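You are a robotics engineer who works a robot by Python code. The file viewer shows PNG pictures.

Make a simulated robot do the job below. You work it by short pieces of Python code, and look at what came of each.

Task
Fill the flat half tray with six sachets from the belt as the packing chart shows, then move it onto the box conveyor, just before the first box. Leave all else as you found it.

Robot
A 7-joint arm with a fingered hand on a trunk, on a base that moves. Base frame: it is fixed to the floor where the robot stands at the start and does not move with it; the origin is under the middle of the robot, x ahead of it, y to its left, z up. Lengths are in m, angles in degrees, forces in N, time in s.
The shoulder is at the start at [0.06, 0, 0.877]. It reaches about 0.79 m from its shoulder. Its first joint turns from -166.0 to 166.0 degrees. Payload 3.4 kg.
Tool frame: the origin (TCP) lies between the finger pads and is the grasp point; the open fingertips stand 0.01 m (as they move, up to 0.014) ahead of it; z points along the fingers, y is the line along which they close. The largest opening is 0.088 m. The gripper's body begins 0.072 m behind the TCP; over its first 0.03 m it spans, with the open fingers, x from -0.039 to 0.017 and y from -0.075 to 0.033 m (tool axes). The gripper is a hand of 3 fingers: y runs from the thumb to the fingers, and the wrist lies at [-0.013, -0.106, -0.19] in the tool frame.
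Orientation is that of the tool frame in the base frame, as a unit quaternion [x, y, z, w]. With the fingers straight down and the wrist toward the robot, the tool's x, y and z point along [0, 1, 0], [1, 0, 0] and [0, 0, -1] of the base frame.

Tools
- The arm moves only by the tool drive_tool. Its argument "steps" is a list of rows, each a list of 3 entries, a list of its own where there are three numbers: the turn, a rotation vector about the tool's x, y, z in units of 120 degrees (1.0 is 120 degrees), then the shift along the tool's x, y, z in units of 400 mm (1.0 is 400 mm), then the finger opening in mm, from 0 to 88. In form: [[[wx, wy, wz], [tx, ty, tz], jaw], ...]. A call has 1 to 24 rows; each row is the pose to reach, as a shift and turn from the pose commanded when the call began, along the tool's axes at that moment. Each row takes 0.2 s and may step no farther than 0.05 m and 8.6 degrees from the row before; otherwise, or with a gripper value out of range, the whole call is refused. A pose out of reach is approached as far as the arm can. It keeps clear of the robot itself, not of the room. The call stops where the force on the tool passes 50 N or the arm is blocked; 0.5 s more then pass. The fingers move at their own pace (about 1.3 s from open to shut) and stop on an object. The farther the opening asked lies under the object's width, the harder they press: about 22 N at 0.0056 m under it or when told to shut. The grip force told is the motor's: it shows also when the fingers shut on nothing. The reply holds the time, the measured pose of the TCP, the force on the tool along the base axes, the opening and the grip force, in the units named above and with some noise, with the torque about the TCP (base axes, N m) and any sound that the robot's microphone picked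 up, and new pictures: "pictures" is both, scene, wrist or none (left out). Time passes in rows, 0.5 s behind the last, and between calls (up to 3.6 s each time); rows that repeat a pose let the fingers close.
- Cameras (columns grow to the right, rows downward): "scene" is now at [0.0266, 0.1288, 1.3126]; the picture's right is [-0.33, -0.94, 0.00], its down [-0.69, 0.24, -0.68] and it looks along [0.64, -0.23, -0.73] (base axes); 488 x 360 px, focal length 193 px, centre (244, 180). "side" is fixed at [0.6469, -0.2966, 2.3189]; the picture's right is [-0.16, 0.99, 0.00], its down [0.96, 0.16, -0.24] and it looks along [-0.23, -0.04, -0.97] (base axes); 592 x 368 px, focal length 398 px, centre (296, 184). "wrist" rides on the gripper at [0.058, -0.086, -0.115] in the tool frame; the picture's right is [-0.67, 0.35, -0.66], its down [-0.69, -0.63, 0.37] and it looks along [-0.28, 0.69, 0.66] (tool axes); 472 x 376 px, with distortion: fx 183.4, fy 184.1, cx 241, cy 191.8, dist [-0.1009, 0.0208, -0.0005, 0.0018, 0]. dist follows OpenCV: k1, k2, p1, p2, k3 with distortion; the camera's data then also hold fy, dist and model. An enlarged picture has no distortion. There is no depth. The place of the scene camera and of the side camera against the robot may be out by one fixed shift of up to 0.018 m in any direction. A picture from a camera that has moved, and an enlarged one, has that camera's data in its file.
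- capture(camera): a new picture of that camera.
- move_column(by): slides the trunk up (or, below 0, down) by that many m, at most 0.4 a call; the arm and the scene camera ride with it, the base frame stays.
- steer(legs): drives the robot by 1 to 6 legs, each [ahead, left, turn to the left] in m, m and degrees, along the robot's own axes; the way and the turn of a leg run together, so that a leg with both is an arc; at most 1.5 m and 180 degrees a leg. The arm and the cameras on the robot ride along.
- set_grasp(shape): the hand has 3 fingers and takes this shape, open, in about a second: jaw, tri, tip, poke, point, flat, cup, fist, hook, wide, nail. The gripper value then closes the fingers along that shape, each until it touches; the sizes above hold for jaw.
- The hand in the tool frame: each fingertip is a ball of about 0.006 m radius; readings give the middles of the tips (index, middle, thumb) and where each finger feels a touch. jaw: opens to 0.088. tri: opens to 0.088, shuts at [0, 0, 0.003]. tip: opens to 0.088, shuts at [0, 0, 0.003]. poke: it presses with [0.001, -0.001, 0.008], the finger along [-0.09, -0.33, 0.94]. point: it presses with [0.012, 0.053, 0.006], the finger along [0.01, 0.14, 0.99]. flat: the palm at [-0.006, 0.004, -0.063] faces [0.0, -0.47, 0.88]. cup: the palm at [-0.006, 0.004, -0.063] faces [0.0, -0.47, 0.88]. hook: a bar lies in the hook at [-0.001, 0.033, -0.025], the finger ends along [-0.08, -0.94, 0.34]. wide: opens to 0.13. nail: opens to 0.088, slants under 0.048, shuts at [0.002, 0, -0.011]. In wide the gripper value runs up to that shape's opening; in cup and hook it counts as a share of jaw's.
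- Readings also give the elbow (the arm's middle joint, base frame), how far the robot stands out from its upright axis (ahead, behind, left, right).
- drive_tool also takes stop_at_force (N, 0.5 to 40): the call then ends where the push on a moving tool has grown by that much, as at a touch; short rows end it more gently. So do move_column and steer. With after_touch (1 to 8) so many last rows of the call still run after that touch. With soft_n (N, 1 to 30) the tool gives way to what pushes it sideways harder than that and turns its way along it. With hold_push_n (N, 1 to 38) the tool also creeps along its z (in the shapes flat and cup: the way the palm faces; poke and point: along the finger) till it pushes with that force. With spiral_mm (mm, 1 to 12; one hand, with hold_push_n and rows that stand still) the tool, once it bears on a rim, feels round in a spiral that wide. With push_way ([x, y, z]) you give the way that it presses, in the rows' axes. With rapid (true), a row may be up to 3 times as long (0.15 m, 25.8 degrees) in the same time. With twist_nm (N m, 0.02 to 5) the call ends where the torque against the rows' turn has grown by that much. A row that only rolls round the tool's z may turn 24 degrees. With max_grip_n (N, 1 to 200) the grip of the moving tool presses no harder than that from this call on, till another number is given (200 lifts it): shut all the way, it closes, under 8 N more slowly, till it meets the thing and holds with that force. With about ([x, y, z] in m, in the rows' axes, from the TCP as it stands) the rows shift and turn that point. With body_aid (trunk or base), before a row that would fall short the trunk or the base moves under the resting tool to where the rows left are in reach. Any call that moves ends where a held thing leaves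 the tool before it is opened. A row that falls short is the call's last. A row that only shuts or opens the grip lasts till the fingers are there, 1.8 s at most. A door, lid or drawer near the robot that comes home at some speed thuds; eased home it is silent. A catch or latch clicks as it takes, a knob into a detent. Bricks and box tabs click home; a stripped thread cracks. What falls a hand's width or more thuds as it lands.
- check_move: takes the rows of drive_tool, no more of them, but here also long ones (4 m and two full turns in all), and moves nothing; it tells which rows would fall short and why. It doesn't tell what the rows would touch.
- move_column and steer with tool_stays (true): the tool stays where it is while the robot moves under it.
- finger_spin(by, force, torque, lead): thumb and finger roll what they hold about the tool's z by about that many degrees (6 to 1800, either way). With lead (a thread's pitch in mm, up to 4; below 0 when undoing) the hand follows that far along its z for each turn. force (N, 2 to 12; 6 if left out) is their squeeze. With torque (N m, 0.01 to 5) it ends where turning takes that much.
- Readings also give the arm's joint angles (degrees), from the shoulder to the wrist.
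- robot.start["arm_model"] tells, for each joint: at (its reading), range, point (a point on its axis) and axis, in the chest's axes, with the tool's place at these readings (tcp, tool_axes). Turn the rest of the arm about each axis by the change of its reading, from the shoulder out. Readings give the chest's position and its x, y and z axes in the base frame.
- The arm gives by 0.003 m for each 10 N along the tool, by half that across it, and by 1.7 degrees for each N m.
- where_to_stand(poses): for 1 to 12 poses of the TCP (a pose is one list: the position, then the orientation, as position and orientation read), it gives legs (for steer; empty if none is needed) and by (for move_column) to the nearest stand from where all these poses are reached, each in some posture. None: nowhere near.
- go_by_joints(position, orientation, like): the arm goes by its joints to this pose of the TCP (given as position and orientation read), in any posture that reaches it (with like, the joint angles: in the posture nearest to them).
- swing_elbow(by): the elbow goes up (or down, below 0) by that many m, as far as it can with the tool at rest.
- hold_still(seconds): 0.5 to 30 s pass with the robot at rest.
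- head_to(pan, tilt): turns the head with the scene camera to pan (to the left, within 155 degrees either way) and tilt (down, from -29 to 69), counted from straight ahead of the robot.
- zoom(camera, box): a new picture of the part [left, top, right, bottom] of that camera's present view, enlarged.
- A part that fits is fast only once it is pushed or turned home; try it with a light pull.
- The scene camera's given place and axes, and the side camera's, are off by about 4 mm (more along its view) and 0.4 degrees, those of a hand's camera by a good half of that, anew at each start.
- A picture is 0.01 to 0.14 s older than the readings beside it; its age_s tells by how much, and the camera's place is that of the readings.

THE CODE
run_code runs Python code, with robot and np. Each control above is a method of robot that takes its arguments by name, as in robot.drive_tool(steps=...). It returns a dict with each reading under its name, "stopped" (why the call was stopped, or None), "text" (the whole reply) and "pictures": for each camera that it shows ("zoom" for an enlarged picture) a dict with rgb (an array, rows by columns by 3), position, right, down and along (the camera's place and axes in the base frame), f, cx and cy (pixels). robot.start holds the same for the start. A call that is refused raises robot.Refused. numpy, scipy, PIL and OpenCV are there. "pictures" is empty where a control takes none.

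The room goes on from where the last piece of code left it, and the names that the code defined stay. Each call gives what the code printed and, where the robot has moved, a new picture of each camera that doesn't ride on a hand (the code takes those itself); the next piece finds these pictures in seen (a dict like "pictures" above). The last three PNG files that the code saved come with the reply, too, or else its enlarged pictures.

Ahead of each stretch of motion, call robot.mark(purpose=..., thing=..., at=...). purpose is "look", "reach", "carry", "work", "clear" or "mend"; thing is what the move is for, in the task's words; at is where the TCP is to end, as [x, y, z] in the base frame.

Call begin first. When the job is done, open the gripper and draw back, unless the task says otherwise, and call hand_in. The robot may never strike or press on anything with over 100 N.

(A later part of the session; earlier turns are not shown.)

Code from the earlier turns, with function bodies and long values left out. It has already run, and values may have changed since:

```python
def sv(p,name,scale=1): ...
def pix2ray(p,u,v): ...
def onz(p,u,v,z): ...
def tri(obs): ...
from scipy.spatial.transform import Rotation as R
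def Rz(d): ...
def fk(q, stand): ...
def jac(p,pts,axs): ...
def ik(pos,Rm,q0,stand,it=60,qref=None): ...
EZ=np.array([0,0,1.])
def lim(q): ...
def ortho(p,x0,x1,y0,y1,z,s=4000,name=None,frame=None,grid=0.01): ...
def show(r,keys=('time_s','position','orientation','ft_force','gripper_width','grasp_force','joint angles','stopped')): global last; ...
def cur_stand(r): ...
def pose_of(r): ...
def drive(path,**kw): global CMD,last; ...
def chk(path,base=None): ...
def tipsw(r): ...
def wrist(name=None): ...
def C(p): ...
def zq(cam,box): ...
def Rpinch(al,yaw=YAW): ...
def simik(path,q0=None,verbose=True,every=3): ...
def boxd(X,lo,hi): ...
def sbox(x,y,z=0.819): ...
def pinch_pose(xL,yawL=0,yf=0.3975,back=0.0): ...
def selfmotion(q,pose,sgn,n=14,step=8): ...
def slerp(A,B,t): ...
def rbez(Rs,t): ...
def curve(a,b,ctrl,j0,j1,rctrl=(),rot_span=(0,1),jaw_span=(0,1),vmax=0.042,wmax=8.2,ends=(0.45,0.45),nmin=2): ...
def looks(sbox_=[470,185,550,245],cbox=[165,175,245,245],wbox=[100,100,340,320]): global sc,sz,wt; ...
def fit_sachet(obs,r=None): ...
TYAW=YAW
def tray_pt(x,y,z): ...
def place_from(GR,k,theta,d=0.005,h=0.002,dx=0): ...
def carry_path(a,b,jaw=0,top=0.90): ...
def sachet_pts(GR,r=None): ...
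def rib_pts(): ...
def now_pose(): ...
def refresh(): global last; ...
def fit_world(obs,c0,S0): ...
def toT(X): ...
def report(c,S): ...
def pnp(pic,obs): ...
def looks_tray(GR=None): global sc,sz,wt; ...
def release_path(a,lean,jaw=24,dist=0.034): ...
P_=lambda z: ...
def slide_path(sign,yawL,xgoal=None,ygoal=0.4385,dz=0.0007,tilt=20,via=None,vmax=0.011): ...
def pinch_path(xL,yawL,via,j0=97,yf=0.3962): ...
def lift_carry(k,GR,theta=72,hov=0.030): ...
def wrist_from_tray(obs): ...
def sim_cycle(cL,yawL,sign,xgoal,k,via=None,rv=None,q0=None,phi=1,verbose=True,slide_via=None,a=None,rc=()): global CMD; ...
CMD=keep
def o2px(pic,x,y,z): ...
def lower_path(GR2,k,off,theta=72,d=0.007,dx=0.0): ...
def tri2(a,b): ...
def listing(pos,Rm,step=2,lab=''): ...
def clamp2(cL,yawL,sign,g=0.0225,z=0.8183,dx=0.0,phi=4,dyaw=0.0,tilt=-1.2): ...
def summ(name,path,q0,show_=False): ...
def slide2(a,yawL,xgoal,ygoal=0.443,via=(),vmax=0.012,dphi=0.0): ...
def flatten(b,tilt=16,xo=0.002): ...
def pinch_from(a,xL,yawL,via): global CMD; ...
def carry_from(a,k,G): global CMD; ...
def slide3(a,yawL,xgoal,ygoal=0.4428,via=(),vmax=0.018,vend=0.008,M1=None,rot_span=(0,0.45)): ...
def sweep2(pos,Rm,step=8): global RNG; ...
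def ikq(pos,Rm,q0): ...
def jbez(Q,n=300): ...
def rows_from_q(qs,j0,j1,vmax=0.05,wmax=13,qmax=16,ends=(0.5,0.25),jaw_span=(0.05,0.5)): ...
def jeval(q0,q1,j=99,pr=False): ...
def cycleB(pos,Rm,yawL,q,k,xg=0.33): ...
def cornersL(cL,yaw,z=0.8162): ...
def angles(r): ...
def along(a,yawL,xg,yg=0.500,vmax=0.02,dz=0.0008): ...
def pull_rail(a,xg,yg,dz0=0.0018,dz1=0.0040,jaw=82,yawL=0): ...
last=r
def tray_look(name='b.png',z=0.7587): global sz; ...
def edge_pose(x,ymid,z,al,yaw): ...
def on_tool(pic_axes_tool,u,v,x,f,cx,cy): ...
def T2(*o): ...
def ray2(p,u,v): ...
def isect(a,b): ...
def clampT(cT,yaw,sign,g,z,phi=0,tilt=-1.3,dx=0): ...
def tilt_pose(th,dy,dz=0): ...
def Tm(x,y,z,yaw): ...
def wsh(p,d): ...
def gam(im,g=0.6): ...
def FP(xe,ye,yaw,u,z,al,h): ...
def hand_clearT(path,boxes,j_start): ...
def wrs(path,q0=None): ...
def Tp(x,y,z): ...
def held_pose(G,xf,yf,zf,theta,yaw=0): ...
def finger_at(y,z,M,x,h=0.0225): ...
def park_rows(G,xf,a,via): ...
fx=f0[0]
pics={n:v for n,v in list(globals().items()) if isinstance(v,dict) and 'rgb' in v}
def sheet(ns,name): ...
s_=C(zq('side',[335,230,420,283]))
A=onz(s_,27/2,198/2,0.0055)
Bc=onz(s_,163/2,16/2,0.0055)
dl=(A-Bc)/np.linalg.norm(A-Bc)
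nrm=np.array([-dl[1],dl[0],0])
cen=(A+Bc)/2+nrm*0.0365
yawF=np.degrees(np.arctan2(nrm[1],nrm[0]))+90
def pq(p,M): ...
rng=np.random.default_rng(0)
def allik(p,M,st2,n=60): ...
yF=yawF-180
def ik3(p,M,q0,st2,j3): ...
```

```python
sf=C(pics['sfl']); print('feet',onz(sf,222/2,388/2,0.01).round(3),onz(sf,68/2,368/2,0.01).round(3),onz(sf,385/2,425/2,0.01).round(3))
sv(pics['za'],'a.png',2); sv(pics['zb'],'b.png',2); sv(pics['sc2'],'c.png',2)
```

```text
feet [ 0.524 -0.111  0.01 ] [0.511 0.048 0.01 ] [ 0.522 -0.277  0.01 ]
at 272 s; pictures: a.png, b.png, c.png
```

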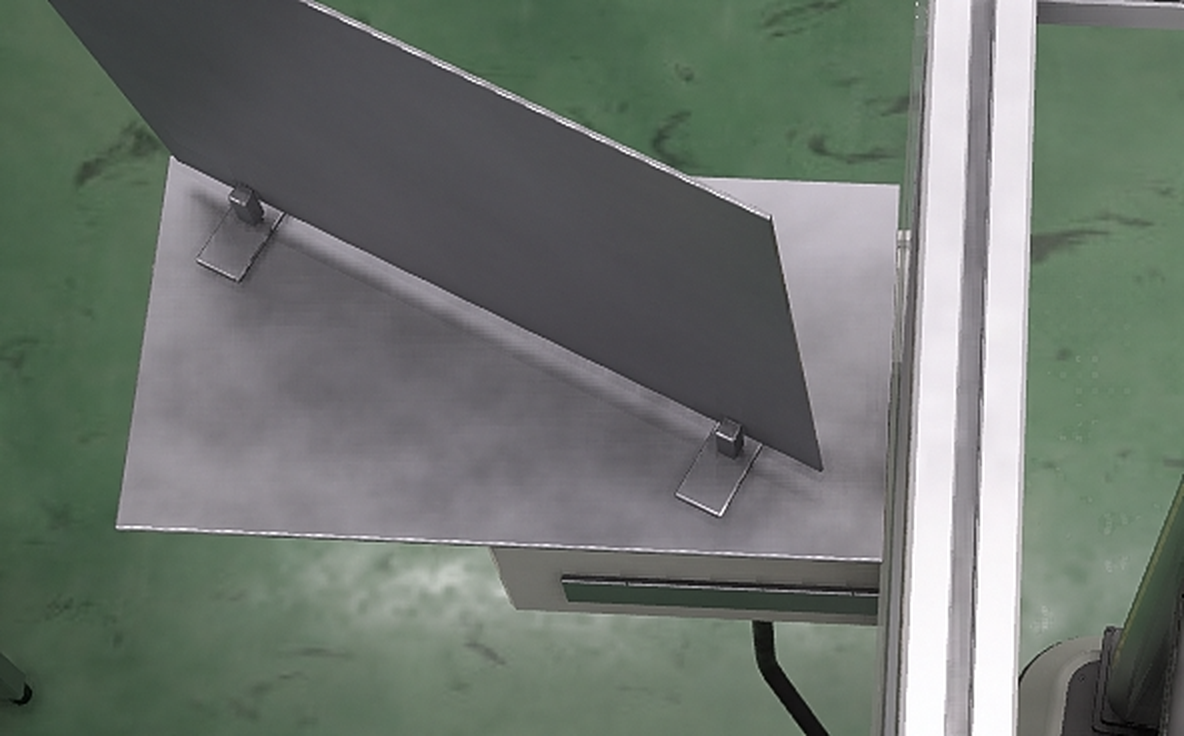

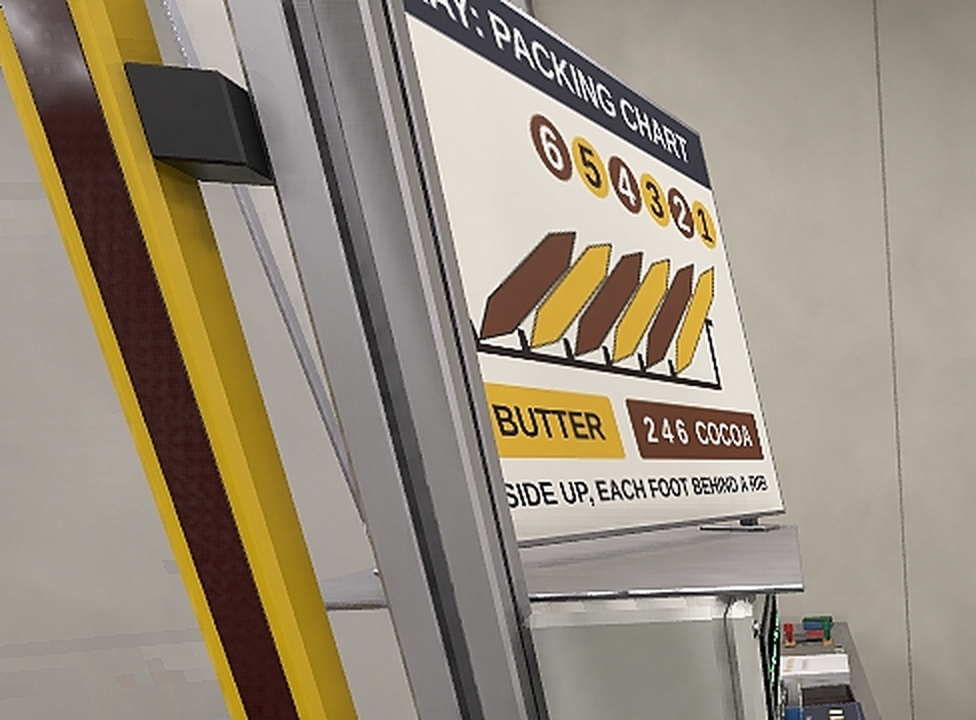

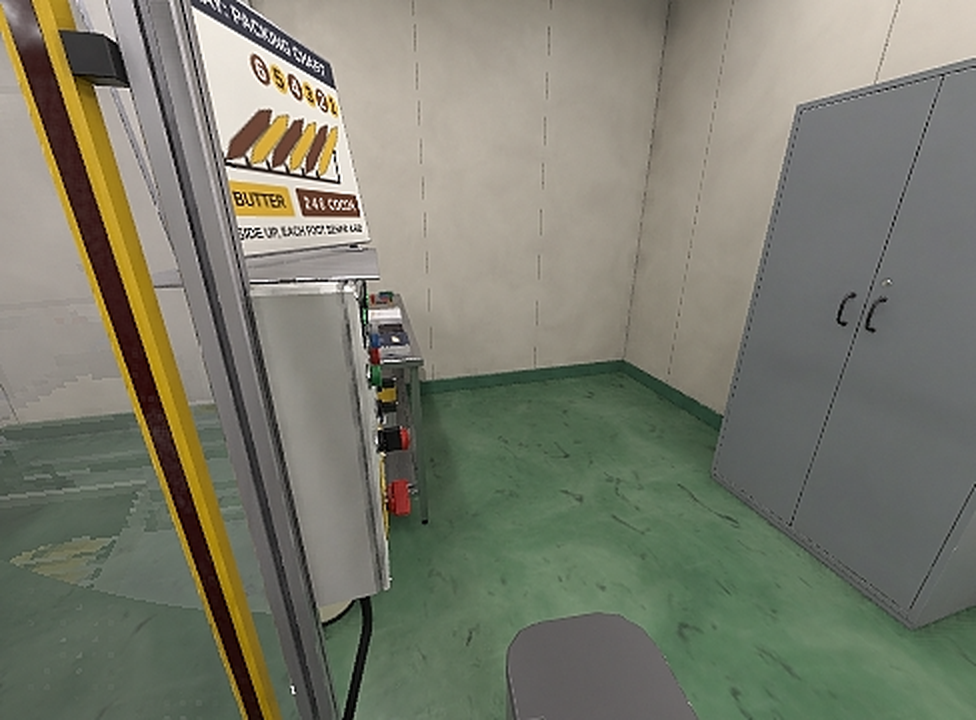

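```python
za_,zb_=C(pics['za']),pics['zb']
Xr,e=tri([(za_,173/2,157/2),(zb_,783/2,512/2)]); Xl=onz(za_,822/2,470/2,Xr[2]); print(Xr,e,Xl, np.linalg.norm(Xl-Xr))
n_=np.cross(Xl-Xr,EZ); n_/=np.linalg.norm(n_)
def onchart(p,u,v):
    d=pix2ray(p,u,v); t=((Xr-p['position'])@n_)/(d@n_); X=p['position']+t*d; return X
for nm,(u,v) in {'S':(505,497),'B end':(768,484),'UP,':(594,495)}.items():
    X=onchart(zb_,u/2,v/2); print(nm,X.round(3),'from left',np.linalg.norm((X-Xl)[:2]).round(3))
print(zb_['position'])
d=pix2ray(zb_,505/2,497/2); print('post edge at y=-0.31..-0.35',zb_['position']+d*(-0.33-zb_['position'][1])/d[1])
for k in ('s','sc1','sc3'): print(k,pics[k]['position'])
```

```text
[ 0.0171 -0.7888  1.3195] [0.0024 0.0024] [ 0.1567 -0.3823  1.3195] 0.4298300521959139
S [ 0.127 -0.469  1.346] from left 0.092
B end [ 0.024 -0.77   1.346] from left 0.409
UP, [ 0.103 -0.54   1.345] from left 0.166
[-0.0799  0.0502  1.3619]
post edge at y=-0.31..-0.35 [ 0.0716 -0.33    1.3501]
s [0.0266 0.1288 1.3126]
sc1 [0.0266 0.1288 1.3126]
sc3 [0.0078 0.217  1.3079]
at 272 s; pictures: none, as the robot has not moved
```

```python
Mp=CMD[1]; yw0=0
def Ma(al,yaw): return Rpinch(al,TYAW+yaw)
out=[(*finger_at(-0.1345,0.7415,Mp,fx),30),(*finger_at(-0.141,0.7405,Ma(48.5,0),fx),30),(*finger_at(-0.150,0.742,Ma(50,0),fx),30),(*finger_at(-0.156,0.751,Ma(52,0),fx),30),(*finger_at(-0.157,0.768,Ma(53,0),fx),30)]
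home=(np.array([0.44,-0.075,0.835]),Rpinch(55,-20))
p2=curve(out[-1][:2],home,[out[-1][0]+[0,0.005,0.05],home[0]+[0.05,-0.01,0.01]],30,72,vmax=0.04,ends=(0.55,0.4))
path=out+p2
qs=summ('out',path,last['joint angles']); wrs(path)
print(hand_clearT(path,[((0.029,-0.144,0.752),(0.123,-0.071,0.763))],30))
robot.mark(purpose='clear',thing='cocoa sachet',at=home[0].tolist())
r=drive(path); print(r['elbow'],r['text'][-330:])
sz=zq('side',[325,215,435,296]); sv(sz,'b.png',2)
```

```text
out 12 end [ 93.  55.  73. 123. 112. -60. -51.] lim 24 err 0.0000 pole 0.251 self 0.047 dq 14
min wrist y -0.176, elbow y -0.155
[  1   1   1   4   7  18  32  43  62  89 112 124]
{'time_s': 274.9, 'position': [0.4402, -0.0743, 0.8365], 'orientation': [0.939, -0.164, 0.052, -0.298], 'ft_force': [0.3, 0.3, -0.2], 'gripper_width': 0.0732, 'grasp_force': 0.2, 'joint angles': [92.9, 56.9, 73.5, 122.9, 110.7, -61.5, -50.4], 'stopped': None}
[0.1512, -0.1509, 1.197] 7]
joints allow a turn about the tool's z of: [280.0, -70.0]
trunk travel left (down, up): [-0.533, 0.057]
robot x, y, heading: [0.0706, 0.0724, -0.0]
stands out: [0.45, 0.279, 0.279, 0.297]
chest position: [0.0685, 0.0734, 1.061]
chest axes: [[1.0, 0.0, 0.0005], [0.0, 1.0, 0.0], [-0.0005, 0.0, 1.0]]
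head pan, tilt: [11.9, 57.9]
at 275 s; pictures: scene, side, b.png
```

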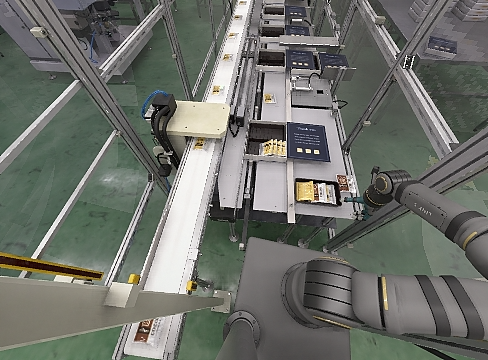

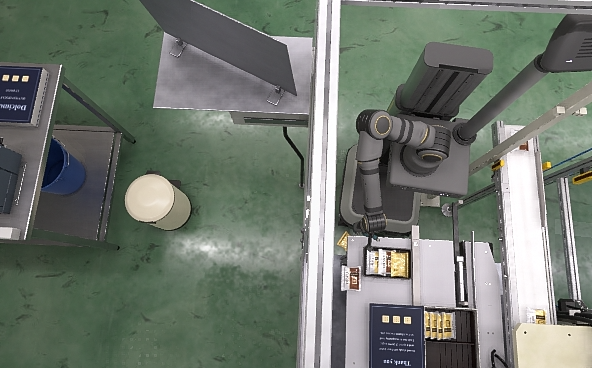

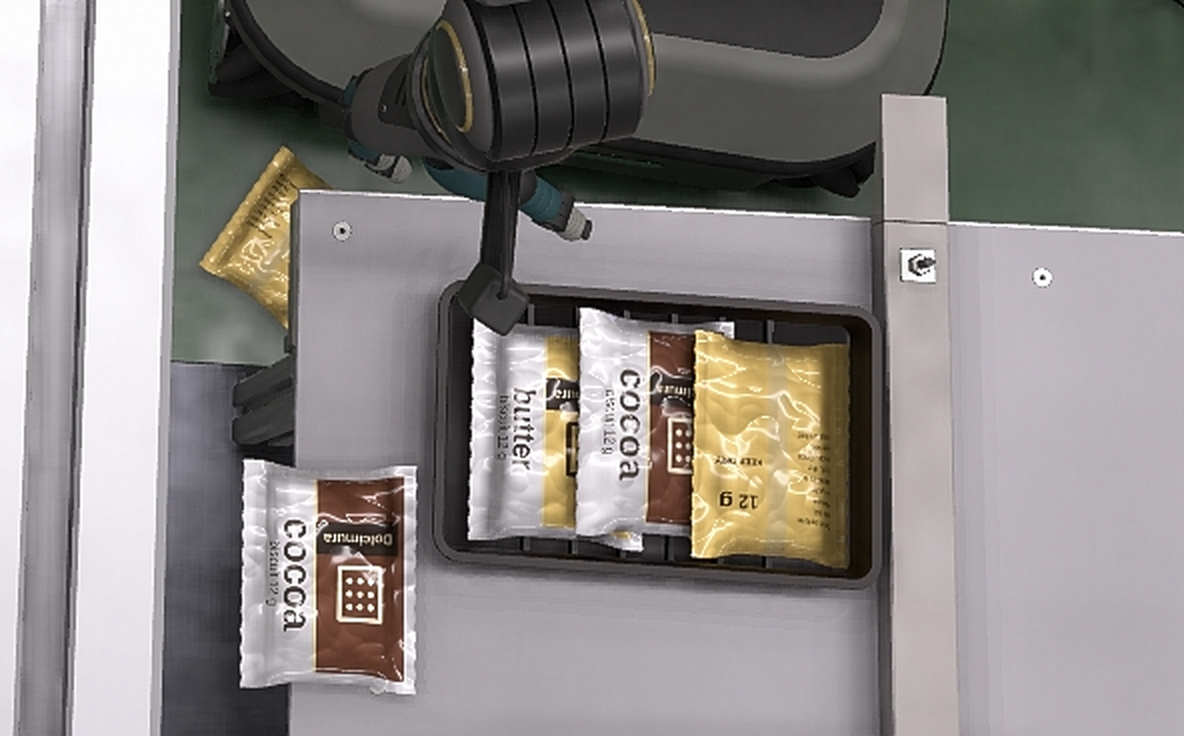

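```python
st_=cur_stand(last); q=np.array(last['joint angles'])
for j3 in (73,60,50,40,30):
    q,e=ik3(CMD[0],CMD[1],q,st_,j3); print(q.round(0),round(e,4),fk(q,st_)[2][3].round(3))
    if j3==50: q50=q.copy()
st2=(st_[0]-0.125,st_[1],0,0.54)
a2=(CMD[0]+[-0.125,0,0.54-st_[3]],CMD[1]); hovF=(cen+EZ*0.04,Rpinch(89,yF))
pth=curve(a2,hovF,[],72,72)
for qq in (np.array(last['joint angles']),q50):
    q=qq.copy()
    for w in pth: q,e=ik(w[0],w[1],q,st2,it=15)
    print('floor',q.round(0),round(e,4),fk(q,st2)[2][3].round(3))
```

```text
[ 93.  56.  73. 123. 111. -61. -50.] 0.0 [ 0.151 -0.151  1.198]
[ 83.  40.  60. 123. 127. -47. -59.] 0.0 [ 0.179 -0.104  1.249]
[ 75.  33.  50. 123. 138. -42. -66.] 0.0 [ 0.196 -0.076  1.268]
[ 66.  28.  40. 123. 147. -39. -73.] 0.0 [ 0.208 -0.054  1.278]
[ 57.  26.  30. 123. 155. -36. -79.] 0.0 [ 0.219 -0.036  1.283]
floor [ 32.  99.  38.  68.  87. -72. -18.] 0.0 [ 0.23  -0.044  0.474]
floor [ 18.  91.  18.  68. 112. -59. -20.] 0.0 [0.255 0.004 0.502]
at 275 s; pictures: none, as the robot has not moved
```

```python
STAND0=cur_stand(last)
robot.mark(purpose='mend',thing='butter sachet on the floor',at=[0.315,-0.075,0.315])
r=robot.steer(legs=[[-0.125,0,0]]); show(r); print(r['robot x, y, heading'],r['elbow'],r['stands out'])
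sv(r['pictures']['scene'],'a.png',2)
sz=zq('side',[325,195,435,296]); sv(sz,'b.png',2)
```

```text
{'time_s': 276.4, 'position': [0.3152, -0.0743, 0.8365], 'orientation': [0.939, -0.163, 0.05, -0.298], 'ft_force': [-0.4, 0.2, -0.1], 'gripper_width': 0.0732, 'grasp_force': 0.1, 'joint angles': [93.0, 56.9, 73.4, 123.0, 110.7, -61.5, -50.5], 'stopped': None}
[-0.0599, 0.0736, -0.1] [0.0234, -0.1502, 1.1985] [0.45, 0.269, 0.279, 0.297]
at 276 s; pictures: scene, side, a.png, b.png
```

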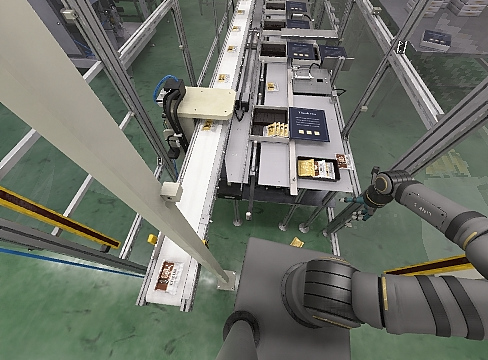

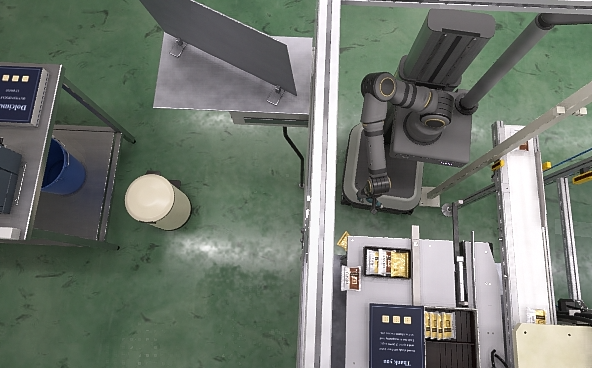

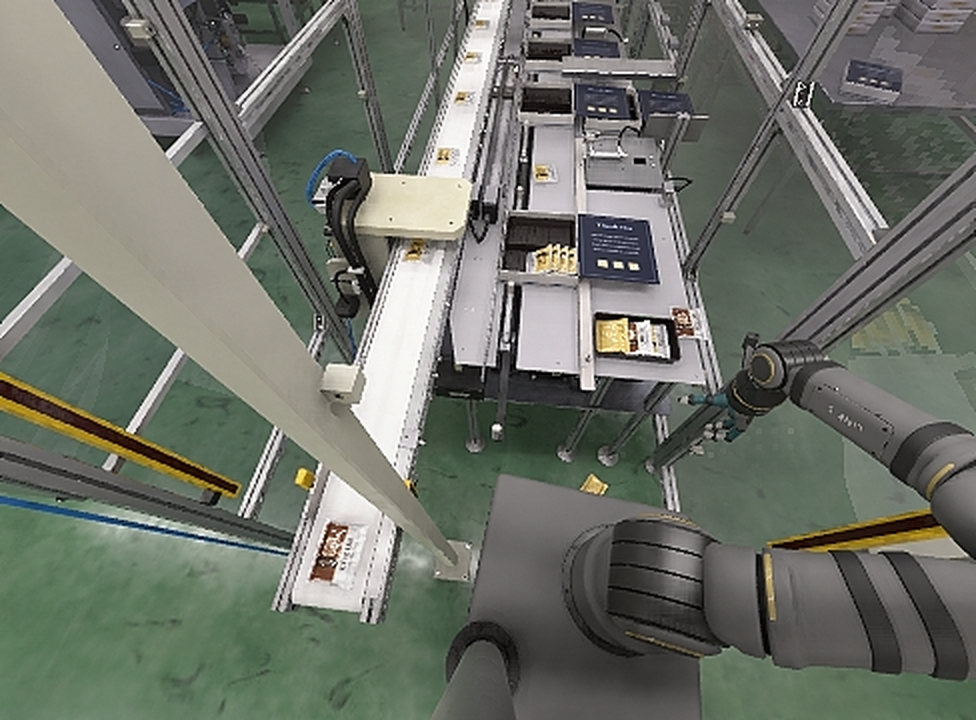

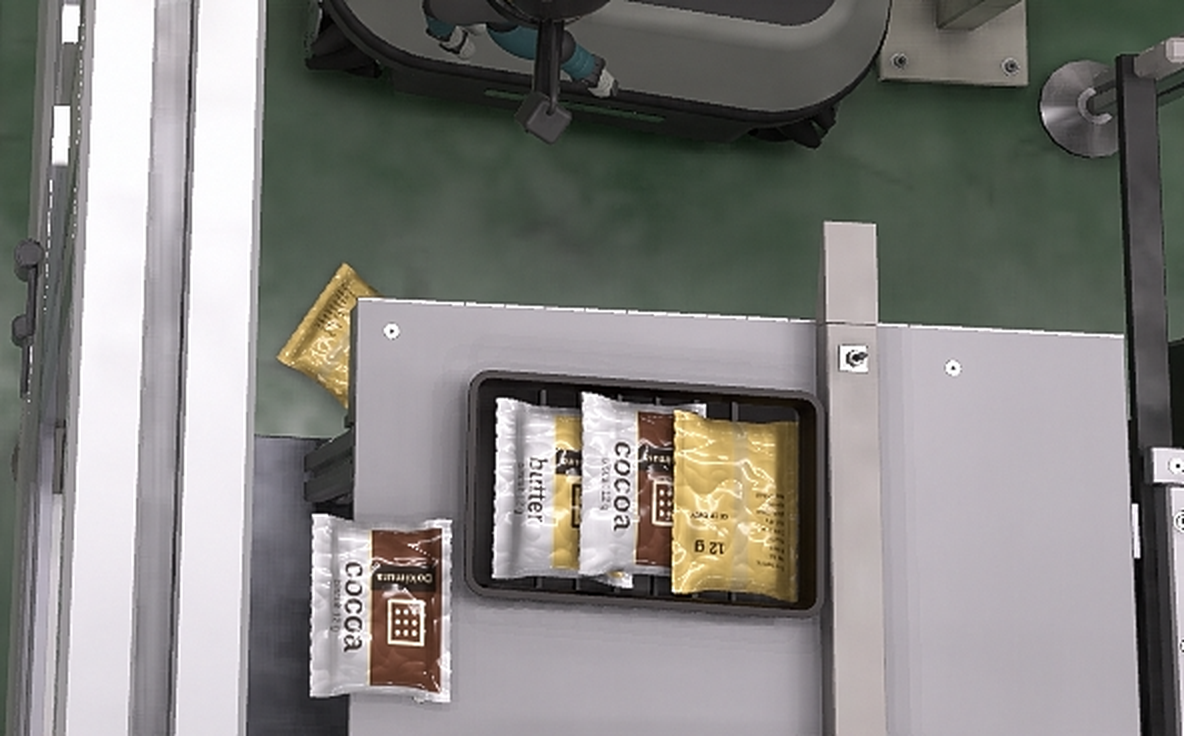

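```python
r=robot.move_column(by=-0.4); show(r); print(r['stopped'],r['trunk travel left (down, up)'])
if not r['stopped']:
    r=robot.move_column(by=-0.115); show(r); print(r['trunk travel left (down, up)'],r['chest position'],r['elbow'])
CMD=pose_of(r)
sA=robot.capture(camera='scene')['pictures']['scene']; sv(sA,'a.png',2)
wA=wrist('c.png')
```

```text
{'time_s': 281.9, 'position': [0.3159, -0.0753, 0.4378], 'orientation': [0.939, -0.164, 0.051, -0.298], 'ft_force': [0.1, 0.6, 0.4], 'gripper_width': 0.0732, 'grasp_force': 0.1, 'joint angles': [93.1, 57.0, 73.6, 122.9, 110.7, -61.7, -50.6], 'stopped': None}
None [-0.135, 0.455]
{'time_s': 283.9, 'position': [0.3156, -0.0747, 0.3225], 'orientation': [0.939, -0.164, 0.051, -0.298], 'ft_force': [-0.7, -1.0, 1.0], 'gripper_width': 0.0732, 'grasp_force': 0.1, 'joint angles': [93.0, 56.8, 73.6, 123.0, 110.8, -61.6, -50.5], 'stopped': None}
[-0.02, 0.57] [-0.0562, 0.0732, 0.547] [0.0209, -0.1507, 0.68]
at 284 s; pictures: scene, side, a.png, c.png
```

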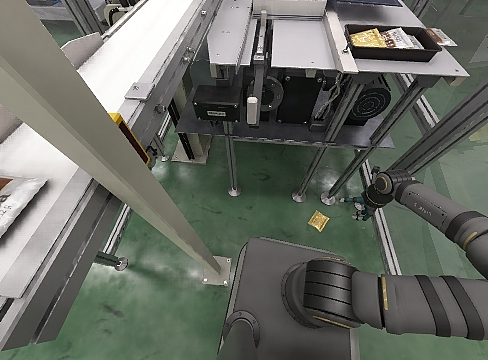

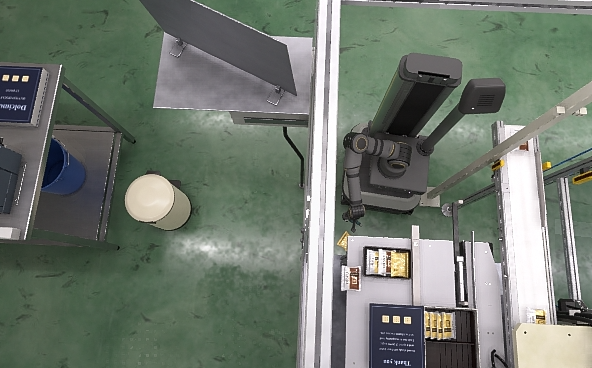

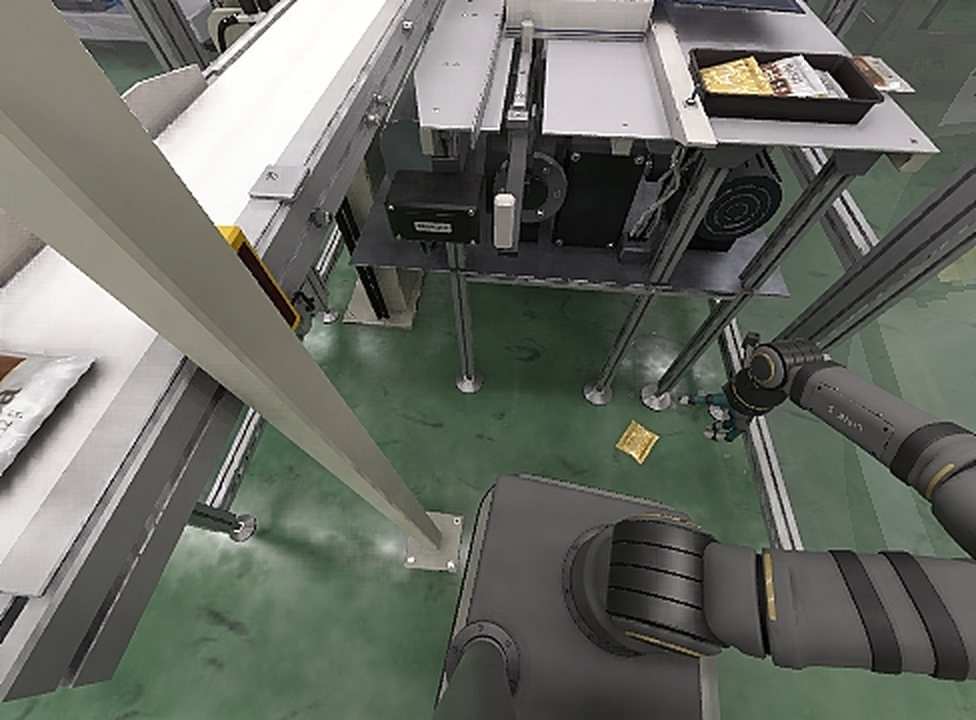

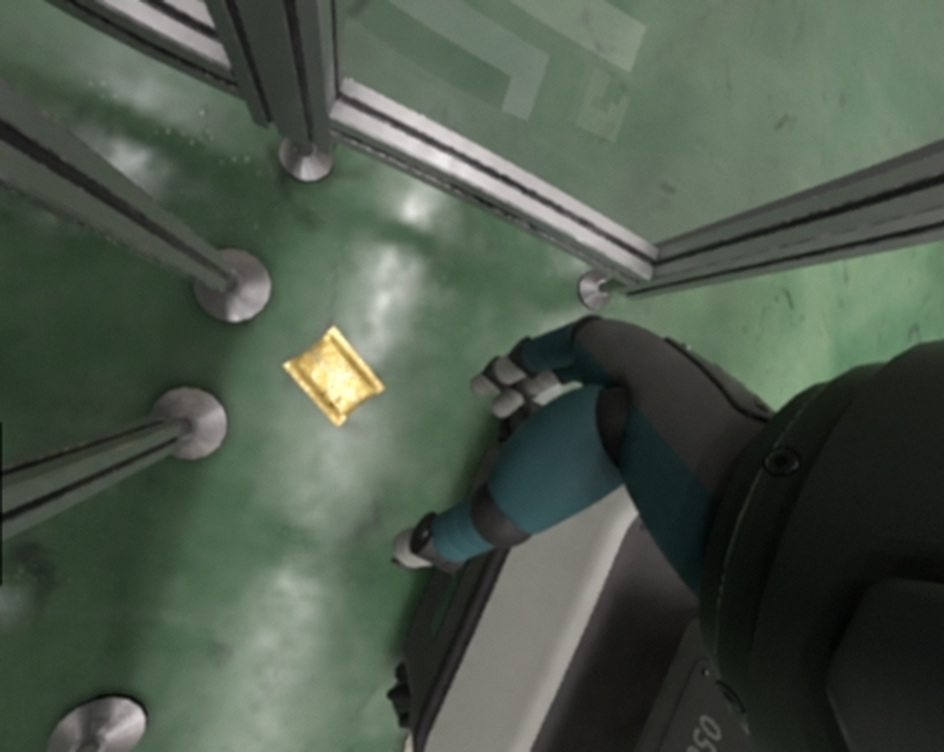

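```python
wF=zq('wrist',[50,105,230,248]); sF=zq('scene',[280,180,350,240])
ortho(wF,0.28,0.58,-0.18,0.12,0.0055,s=3000,grid=0.01,name='c.png')
sF2=dict(sF); sF2['_fixed']=True
ortho(sF,0.28,0.58,-0.18,0.12,0.0055,s=3000,grid=0.01,name='a.png')
sv(wF,'b.png',2)
```

```text
at 284 s; pictures: c.png, a.png, b.png
```

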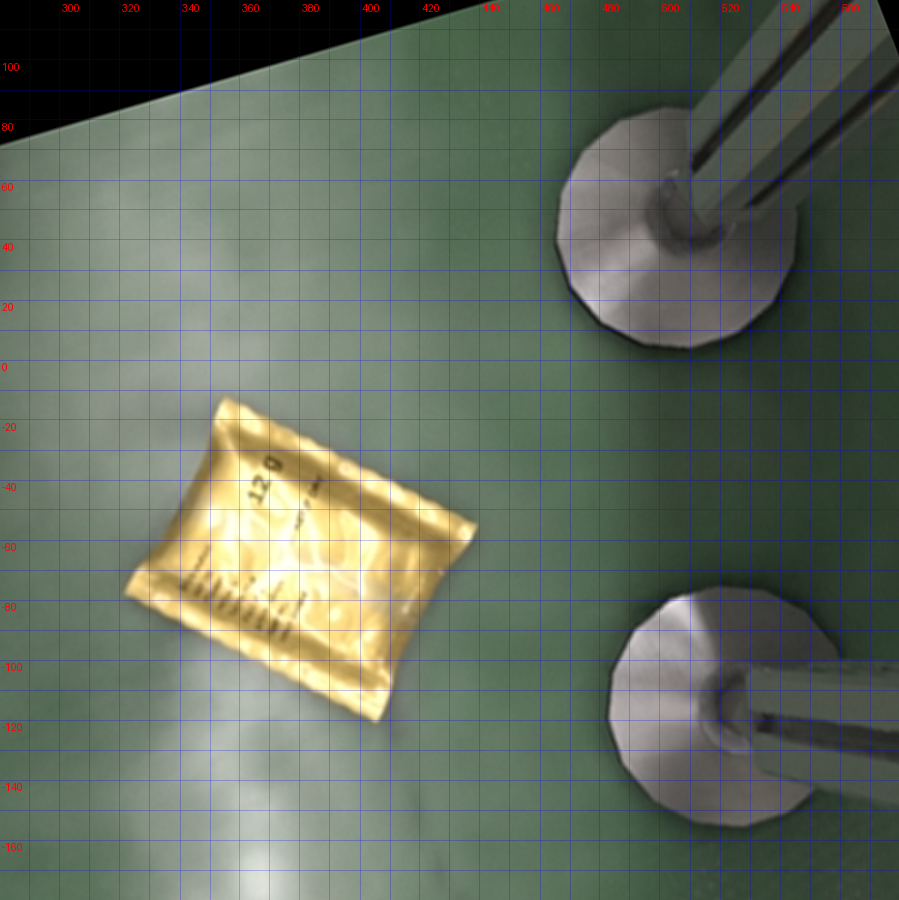

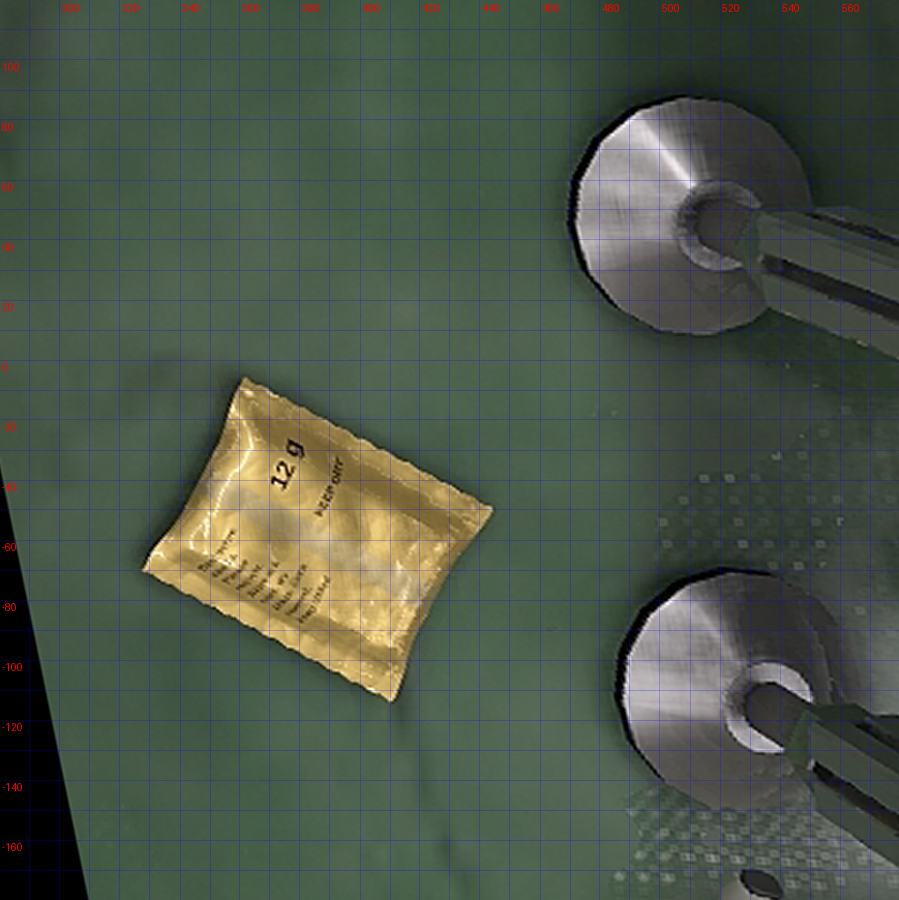

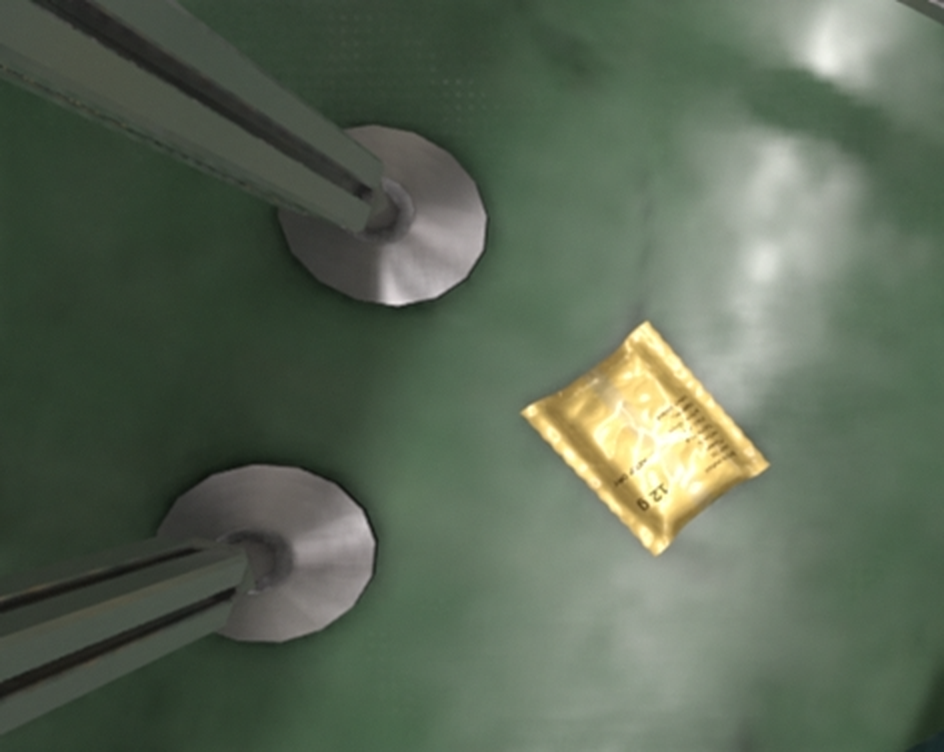

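```python
last=r; print(r['fingertips'])
EF=np.array([0.3635,-0.0993,0]); yF=-27.0
def TH(u,z,al,tt,E=None,yaw=None):
    "tool pose with the tool point tt at u along the floor sachet, height z"
    E=EF if E is None else E; yaw=yF if yaw is None else yaw
    Rm=Rpinch(al,yaw); P=E+Rz(yaw)@[0,u,0]+EZ*z; return (P-Rm@np.array(tt),Rm)
tb=np.array(r['fingertips'][2]); tb[0]=-0.001
hovF=TH(0.0695,0.040,85,tb)
pth=curve(CMD,hovF,[CMD[0]+[0.01,0,-0.12],hovF[0]+[-0.01,-0.005,0.08]],73,73,vmax=0.04,rot_span=(0.1,0.9),ends=(0.45,0.3))
qs=simik(pth,verbose=False); st2=cur_stand(last)
for q,w in zip(qs,pth):
    P=fk(q,st2)[2]; cam=w[0]+w[1]@[0.058,-0.086,-0.115]
    print(q.round(0),'j6',P[5].round(3),'cam',cam.round(3),'leg %.3f %.3f'%(np.linalg.norm(P[5][:2]-[0.506,0.044]),np.linalg.norm(cam[:2]-[0.506,0.044])))
print(chk(pth))
```

```text
[[0.0063, 0.0411, 0.0038], [-0.0099, 0.0417, 0.0026], [-0.0005, -0.0432, 0.0032]]
[ 91.  58.  71. 123. 108. -60. -49.] j6 [ 0.298 -0.092  0.523] cam [ 0.373 -0.091  0.45 ] leg 0.249 0.189
[ 87.  61.  66. 121. 104. -58. -46.] j6 [ 0.302 -0.09   0.496] cam [ 0.377 -0.09   0.423] leg 0.244 0.185
[ 80.  63.  59. 118.  98. -56. -40.] j6 [ 0.313 -0.078  0.462] cam [ 0.387 -0.083  0.387] leg 0.228 0.174
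[ 72.  67.  53. 114.  93. -57. -33.] j6 [ 0.328 -0.064  0.428] cam [ 0.399 -0.075  0.351] leg 0.208 0.160
[ 64.  72.  48. 108.  89. -59. -27.] j6 [ 0.344 -0.047  0.392] cam [ 0.412 -0.066  0.314] leg 0.186 0.145
[ 56.  78.  44. 101.  86. -62. -23.] j6 [ 0.363 -0.029  0.354] cam [ 0.427 -0.056  0.276] leg 0.161 0.128
[ 48.  84.  41.  91.  85. -65. -20.] j6 [ 0.381 -0.012  0.315] cam [ 0.442 -0.047  0.237] leg 0.137 0.111
[ 41.  92.  39.  80.  84. -68. -19.] j6 [0.397 0.003 0.274] cam [ 0.455 -0.039  0.198] leg 0.116 0.097
[ 38.  97.  38.  72.  84. -67. -20.] j6 [0.404 0.008 0.248] cam [ 0.461 -0.036  0.172] leg 0.108 0.092
[ 37.  99.  38.  69.  84. -67. -21.] j6 [0.405 0.009 0.238] cam [ 0.462 -0.035  0.161] leg 0.107 0.091
every row is in reach
fingertips at the last pose, as now bent (base frame): [[0.361, -0.116, 0.03], [0.347, -0.109, 0.031], [0.395, -0.038, 0.038]]
at 284 s; pictures: scene, side
```

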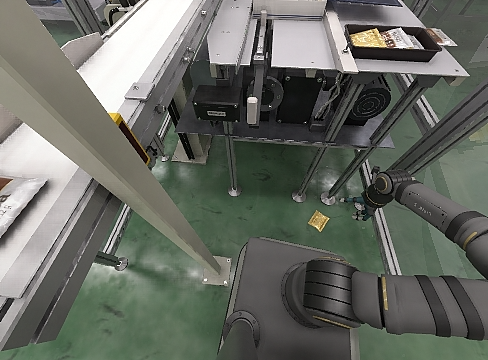

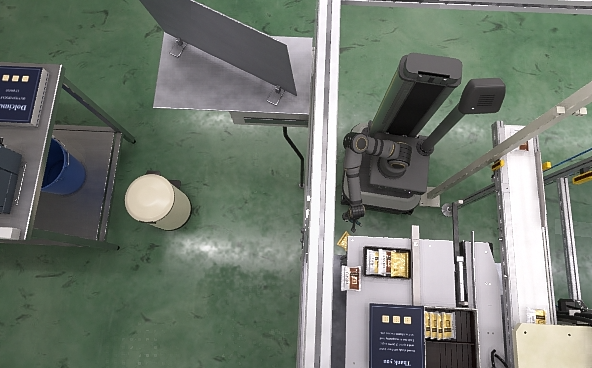

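```python
robot.mark(purpose='mend',thing='butter sachet on the floor',at=hovF[0].tolist())
r=drive(pth); print(r['fingertips']); print(tipsw(r).round(4))
wF=zq('wrist',[90,130,330,321]); sv(wF,'c.png',2)
sF=zq('scene',[270,150,370,240]); sv(sF,'a.png',2)
ortho(wF,0.30,0.46,-0.14,0.01,0.0055,s=5000,grid=0.01,name='b.png')
```

```text
{'time_s': 286.3, 'position': [0.376, -0.0761, 0.0384], 'orientation': [0.972, -0.233, 0.011, -0.041], 'ft_force': [-0.1, -0.3, 0.1], 'gripper_width': 0.0745, 'grasp_force': 0.1, 'joint angles': [36.5, 99.7, 37.3, 68.1, 84.5, -66.7, -21.3], 'stopped': None}
[[0.0063, 0.0411, 0.0038], [-0.0099, 0.0417, 0.0026], [0.0, -0.0444, 0.0027]]
[[ 0.3632 -0.1152  0.0311]
 [ 0.3484 -0.1085  0.0323]
 [ 0.3962 -0.0365  0.0395]]
at 286 s; pictures: scene, side, c.png, a.png, b.png
```

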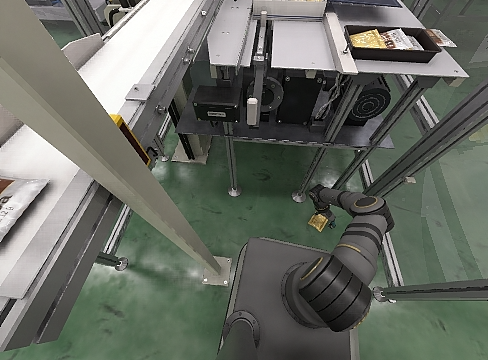

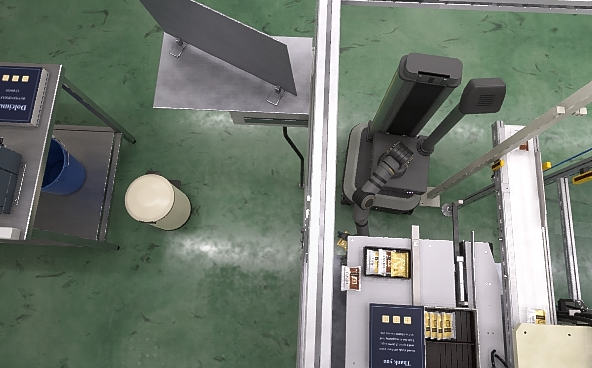

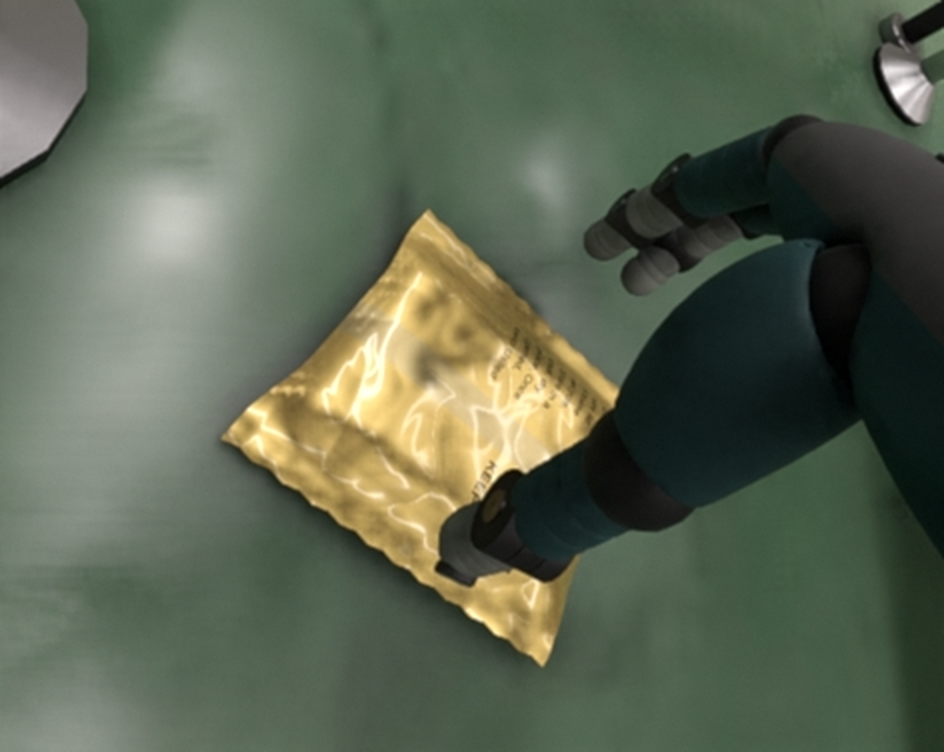

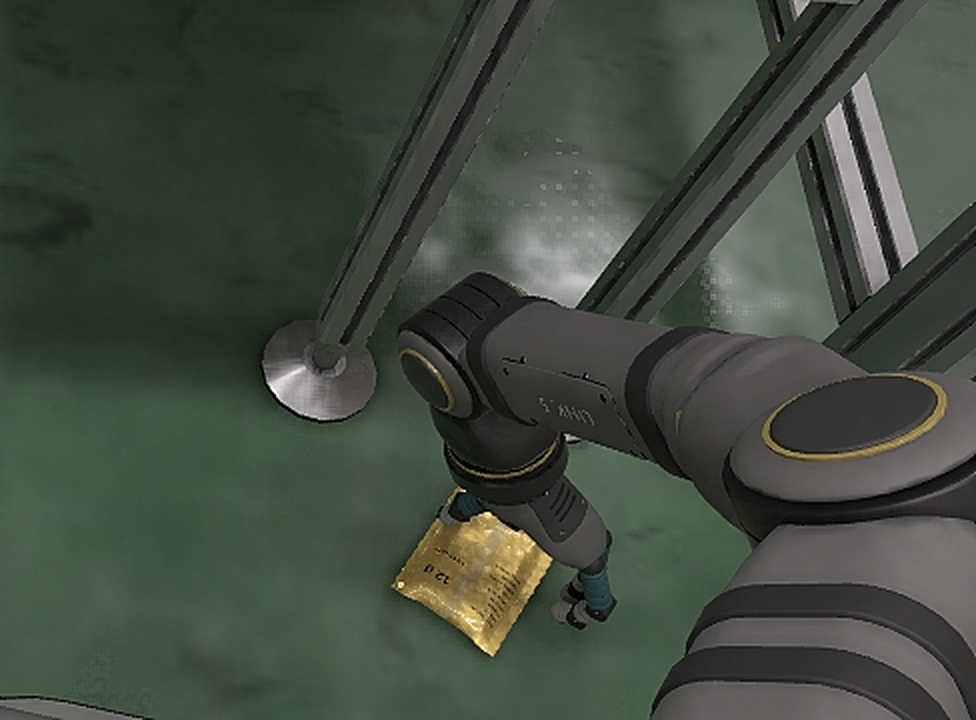

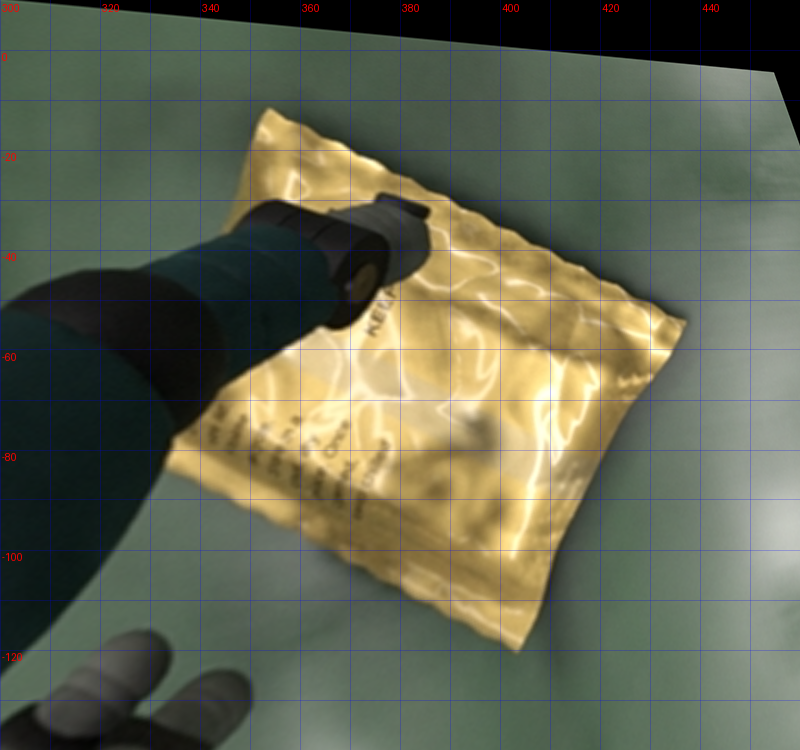

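```python
EF=np.array([0.36305,-0.0983,0]); yF=-27.1
tb=np.array([-0.001,-0.0444,0.0027])
zs=[(0.034,86),(0.027,87.3),(0.021,88.2),(0.0175,88.5),(0.0155,88.5),(0.0140,88.5),(0.0127,88.5),(0.0116,88.5),(0.0108,88.5)]
path=[(*TH(0.0688,z,al,tb),73) for z,al in zs]
robot.mark(purpose='mend',thing='butter sachet on the floor',at=path[-1][0].tolist())
r=drive(path,stop_at_force=2.0,max_grip_n=3)
def uz(r): return [((Rz(yF).T@(t-EF))*1000).round(1) for t in tipsw(r)]
print(angles(r),uz(r))
wF=zq('wrist',[90,130,330,321]); sv(wF,'c.png',2)
sF=zq('scene',[295,195,345,240]); sv(sF,'a.png',2)
```

```text
{'time_s': 289.0, 'position': [0.3736, -0.0759, 0.0112], 'orientation': [0.972, -0.235, 0.003, -0.012], 'ft_force': [0.8, 0.2, 0.3], 'gripper_width': 0.0732, 'grasp_force': 0.2, 'joint angles': [31.5, 106.4, 36.3, 57.8, 84.8, -67.7, -22.8], 'stopped': "stopped in row 9: the force on the tool changed by as much as was asked; the commanded pose now lies on the row's line, as far along as the tool got"}
time_s: 289.0
position: [0.3736, -0.0759, 0.0112]
orientation: [0.972, -0.235, 0.003, -0.012]
ft_force: [0.8, 0.2, 0.3]
ft_torque: [0.0, -0.02, 0.01]
gripper_width: 0.0732
grasp_force: 0.2
shape: wide
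fingertips: [[0.0063, 0.0411, 0.0038], [-0.0099, 0.0417, 0.0026], [0.0003, -0.0434, 0.0036]]
joint angles: [31.5, 106.4, 36.3, 57.8, 84.8, -67.7, -22.8]
elbow: [0.2188, -0.0321, 0.4476]
joints allow a turn about the tool's z of: [30.0, -130.0]
trunk travel left (down, up): [-0.021, 0.569]
robot x, y, heading: [-0.0598, 0.0735, -0.1]
stands out: [0.547, 0.269, 0.279, 0.279]
chest position: [-0.0558, 0.072, 0.5479]
chest axes: [[1.0, -0.0015, 0.0001], [0.0015, 1.0, -0.0003], [-0.0001, 0.0003, 1.0]]
head pan, tilt: [11.9, 57.9]
stopped in row 9: the force on the tool changed by as much as was asked; the commanded pose now lies on the row's line, as far along as the tool got
None [array([  5.4, -16.3,   6.4]), array([-10.8, -16.9,   7.6]), array([-0.4, 68.2,  8.7])]
at 289 s; pictures: scene, side, c.png, a.png
```

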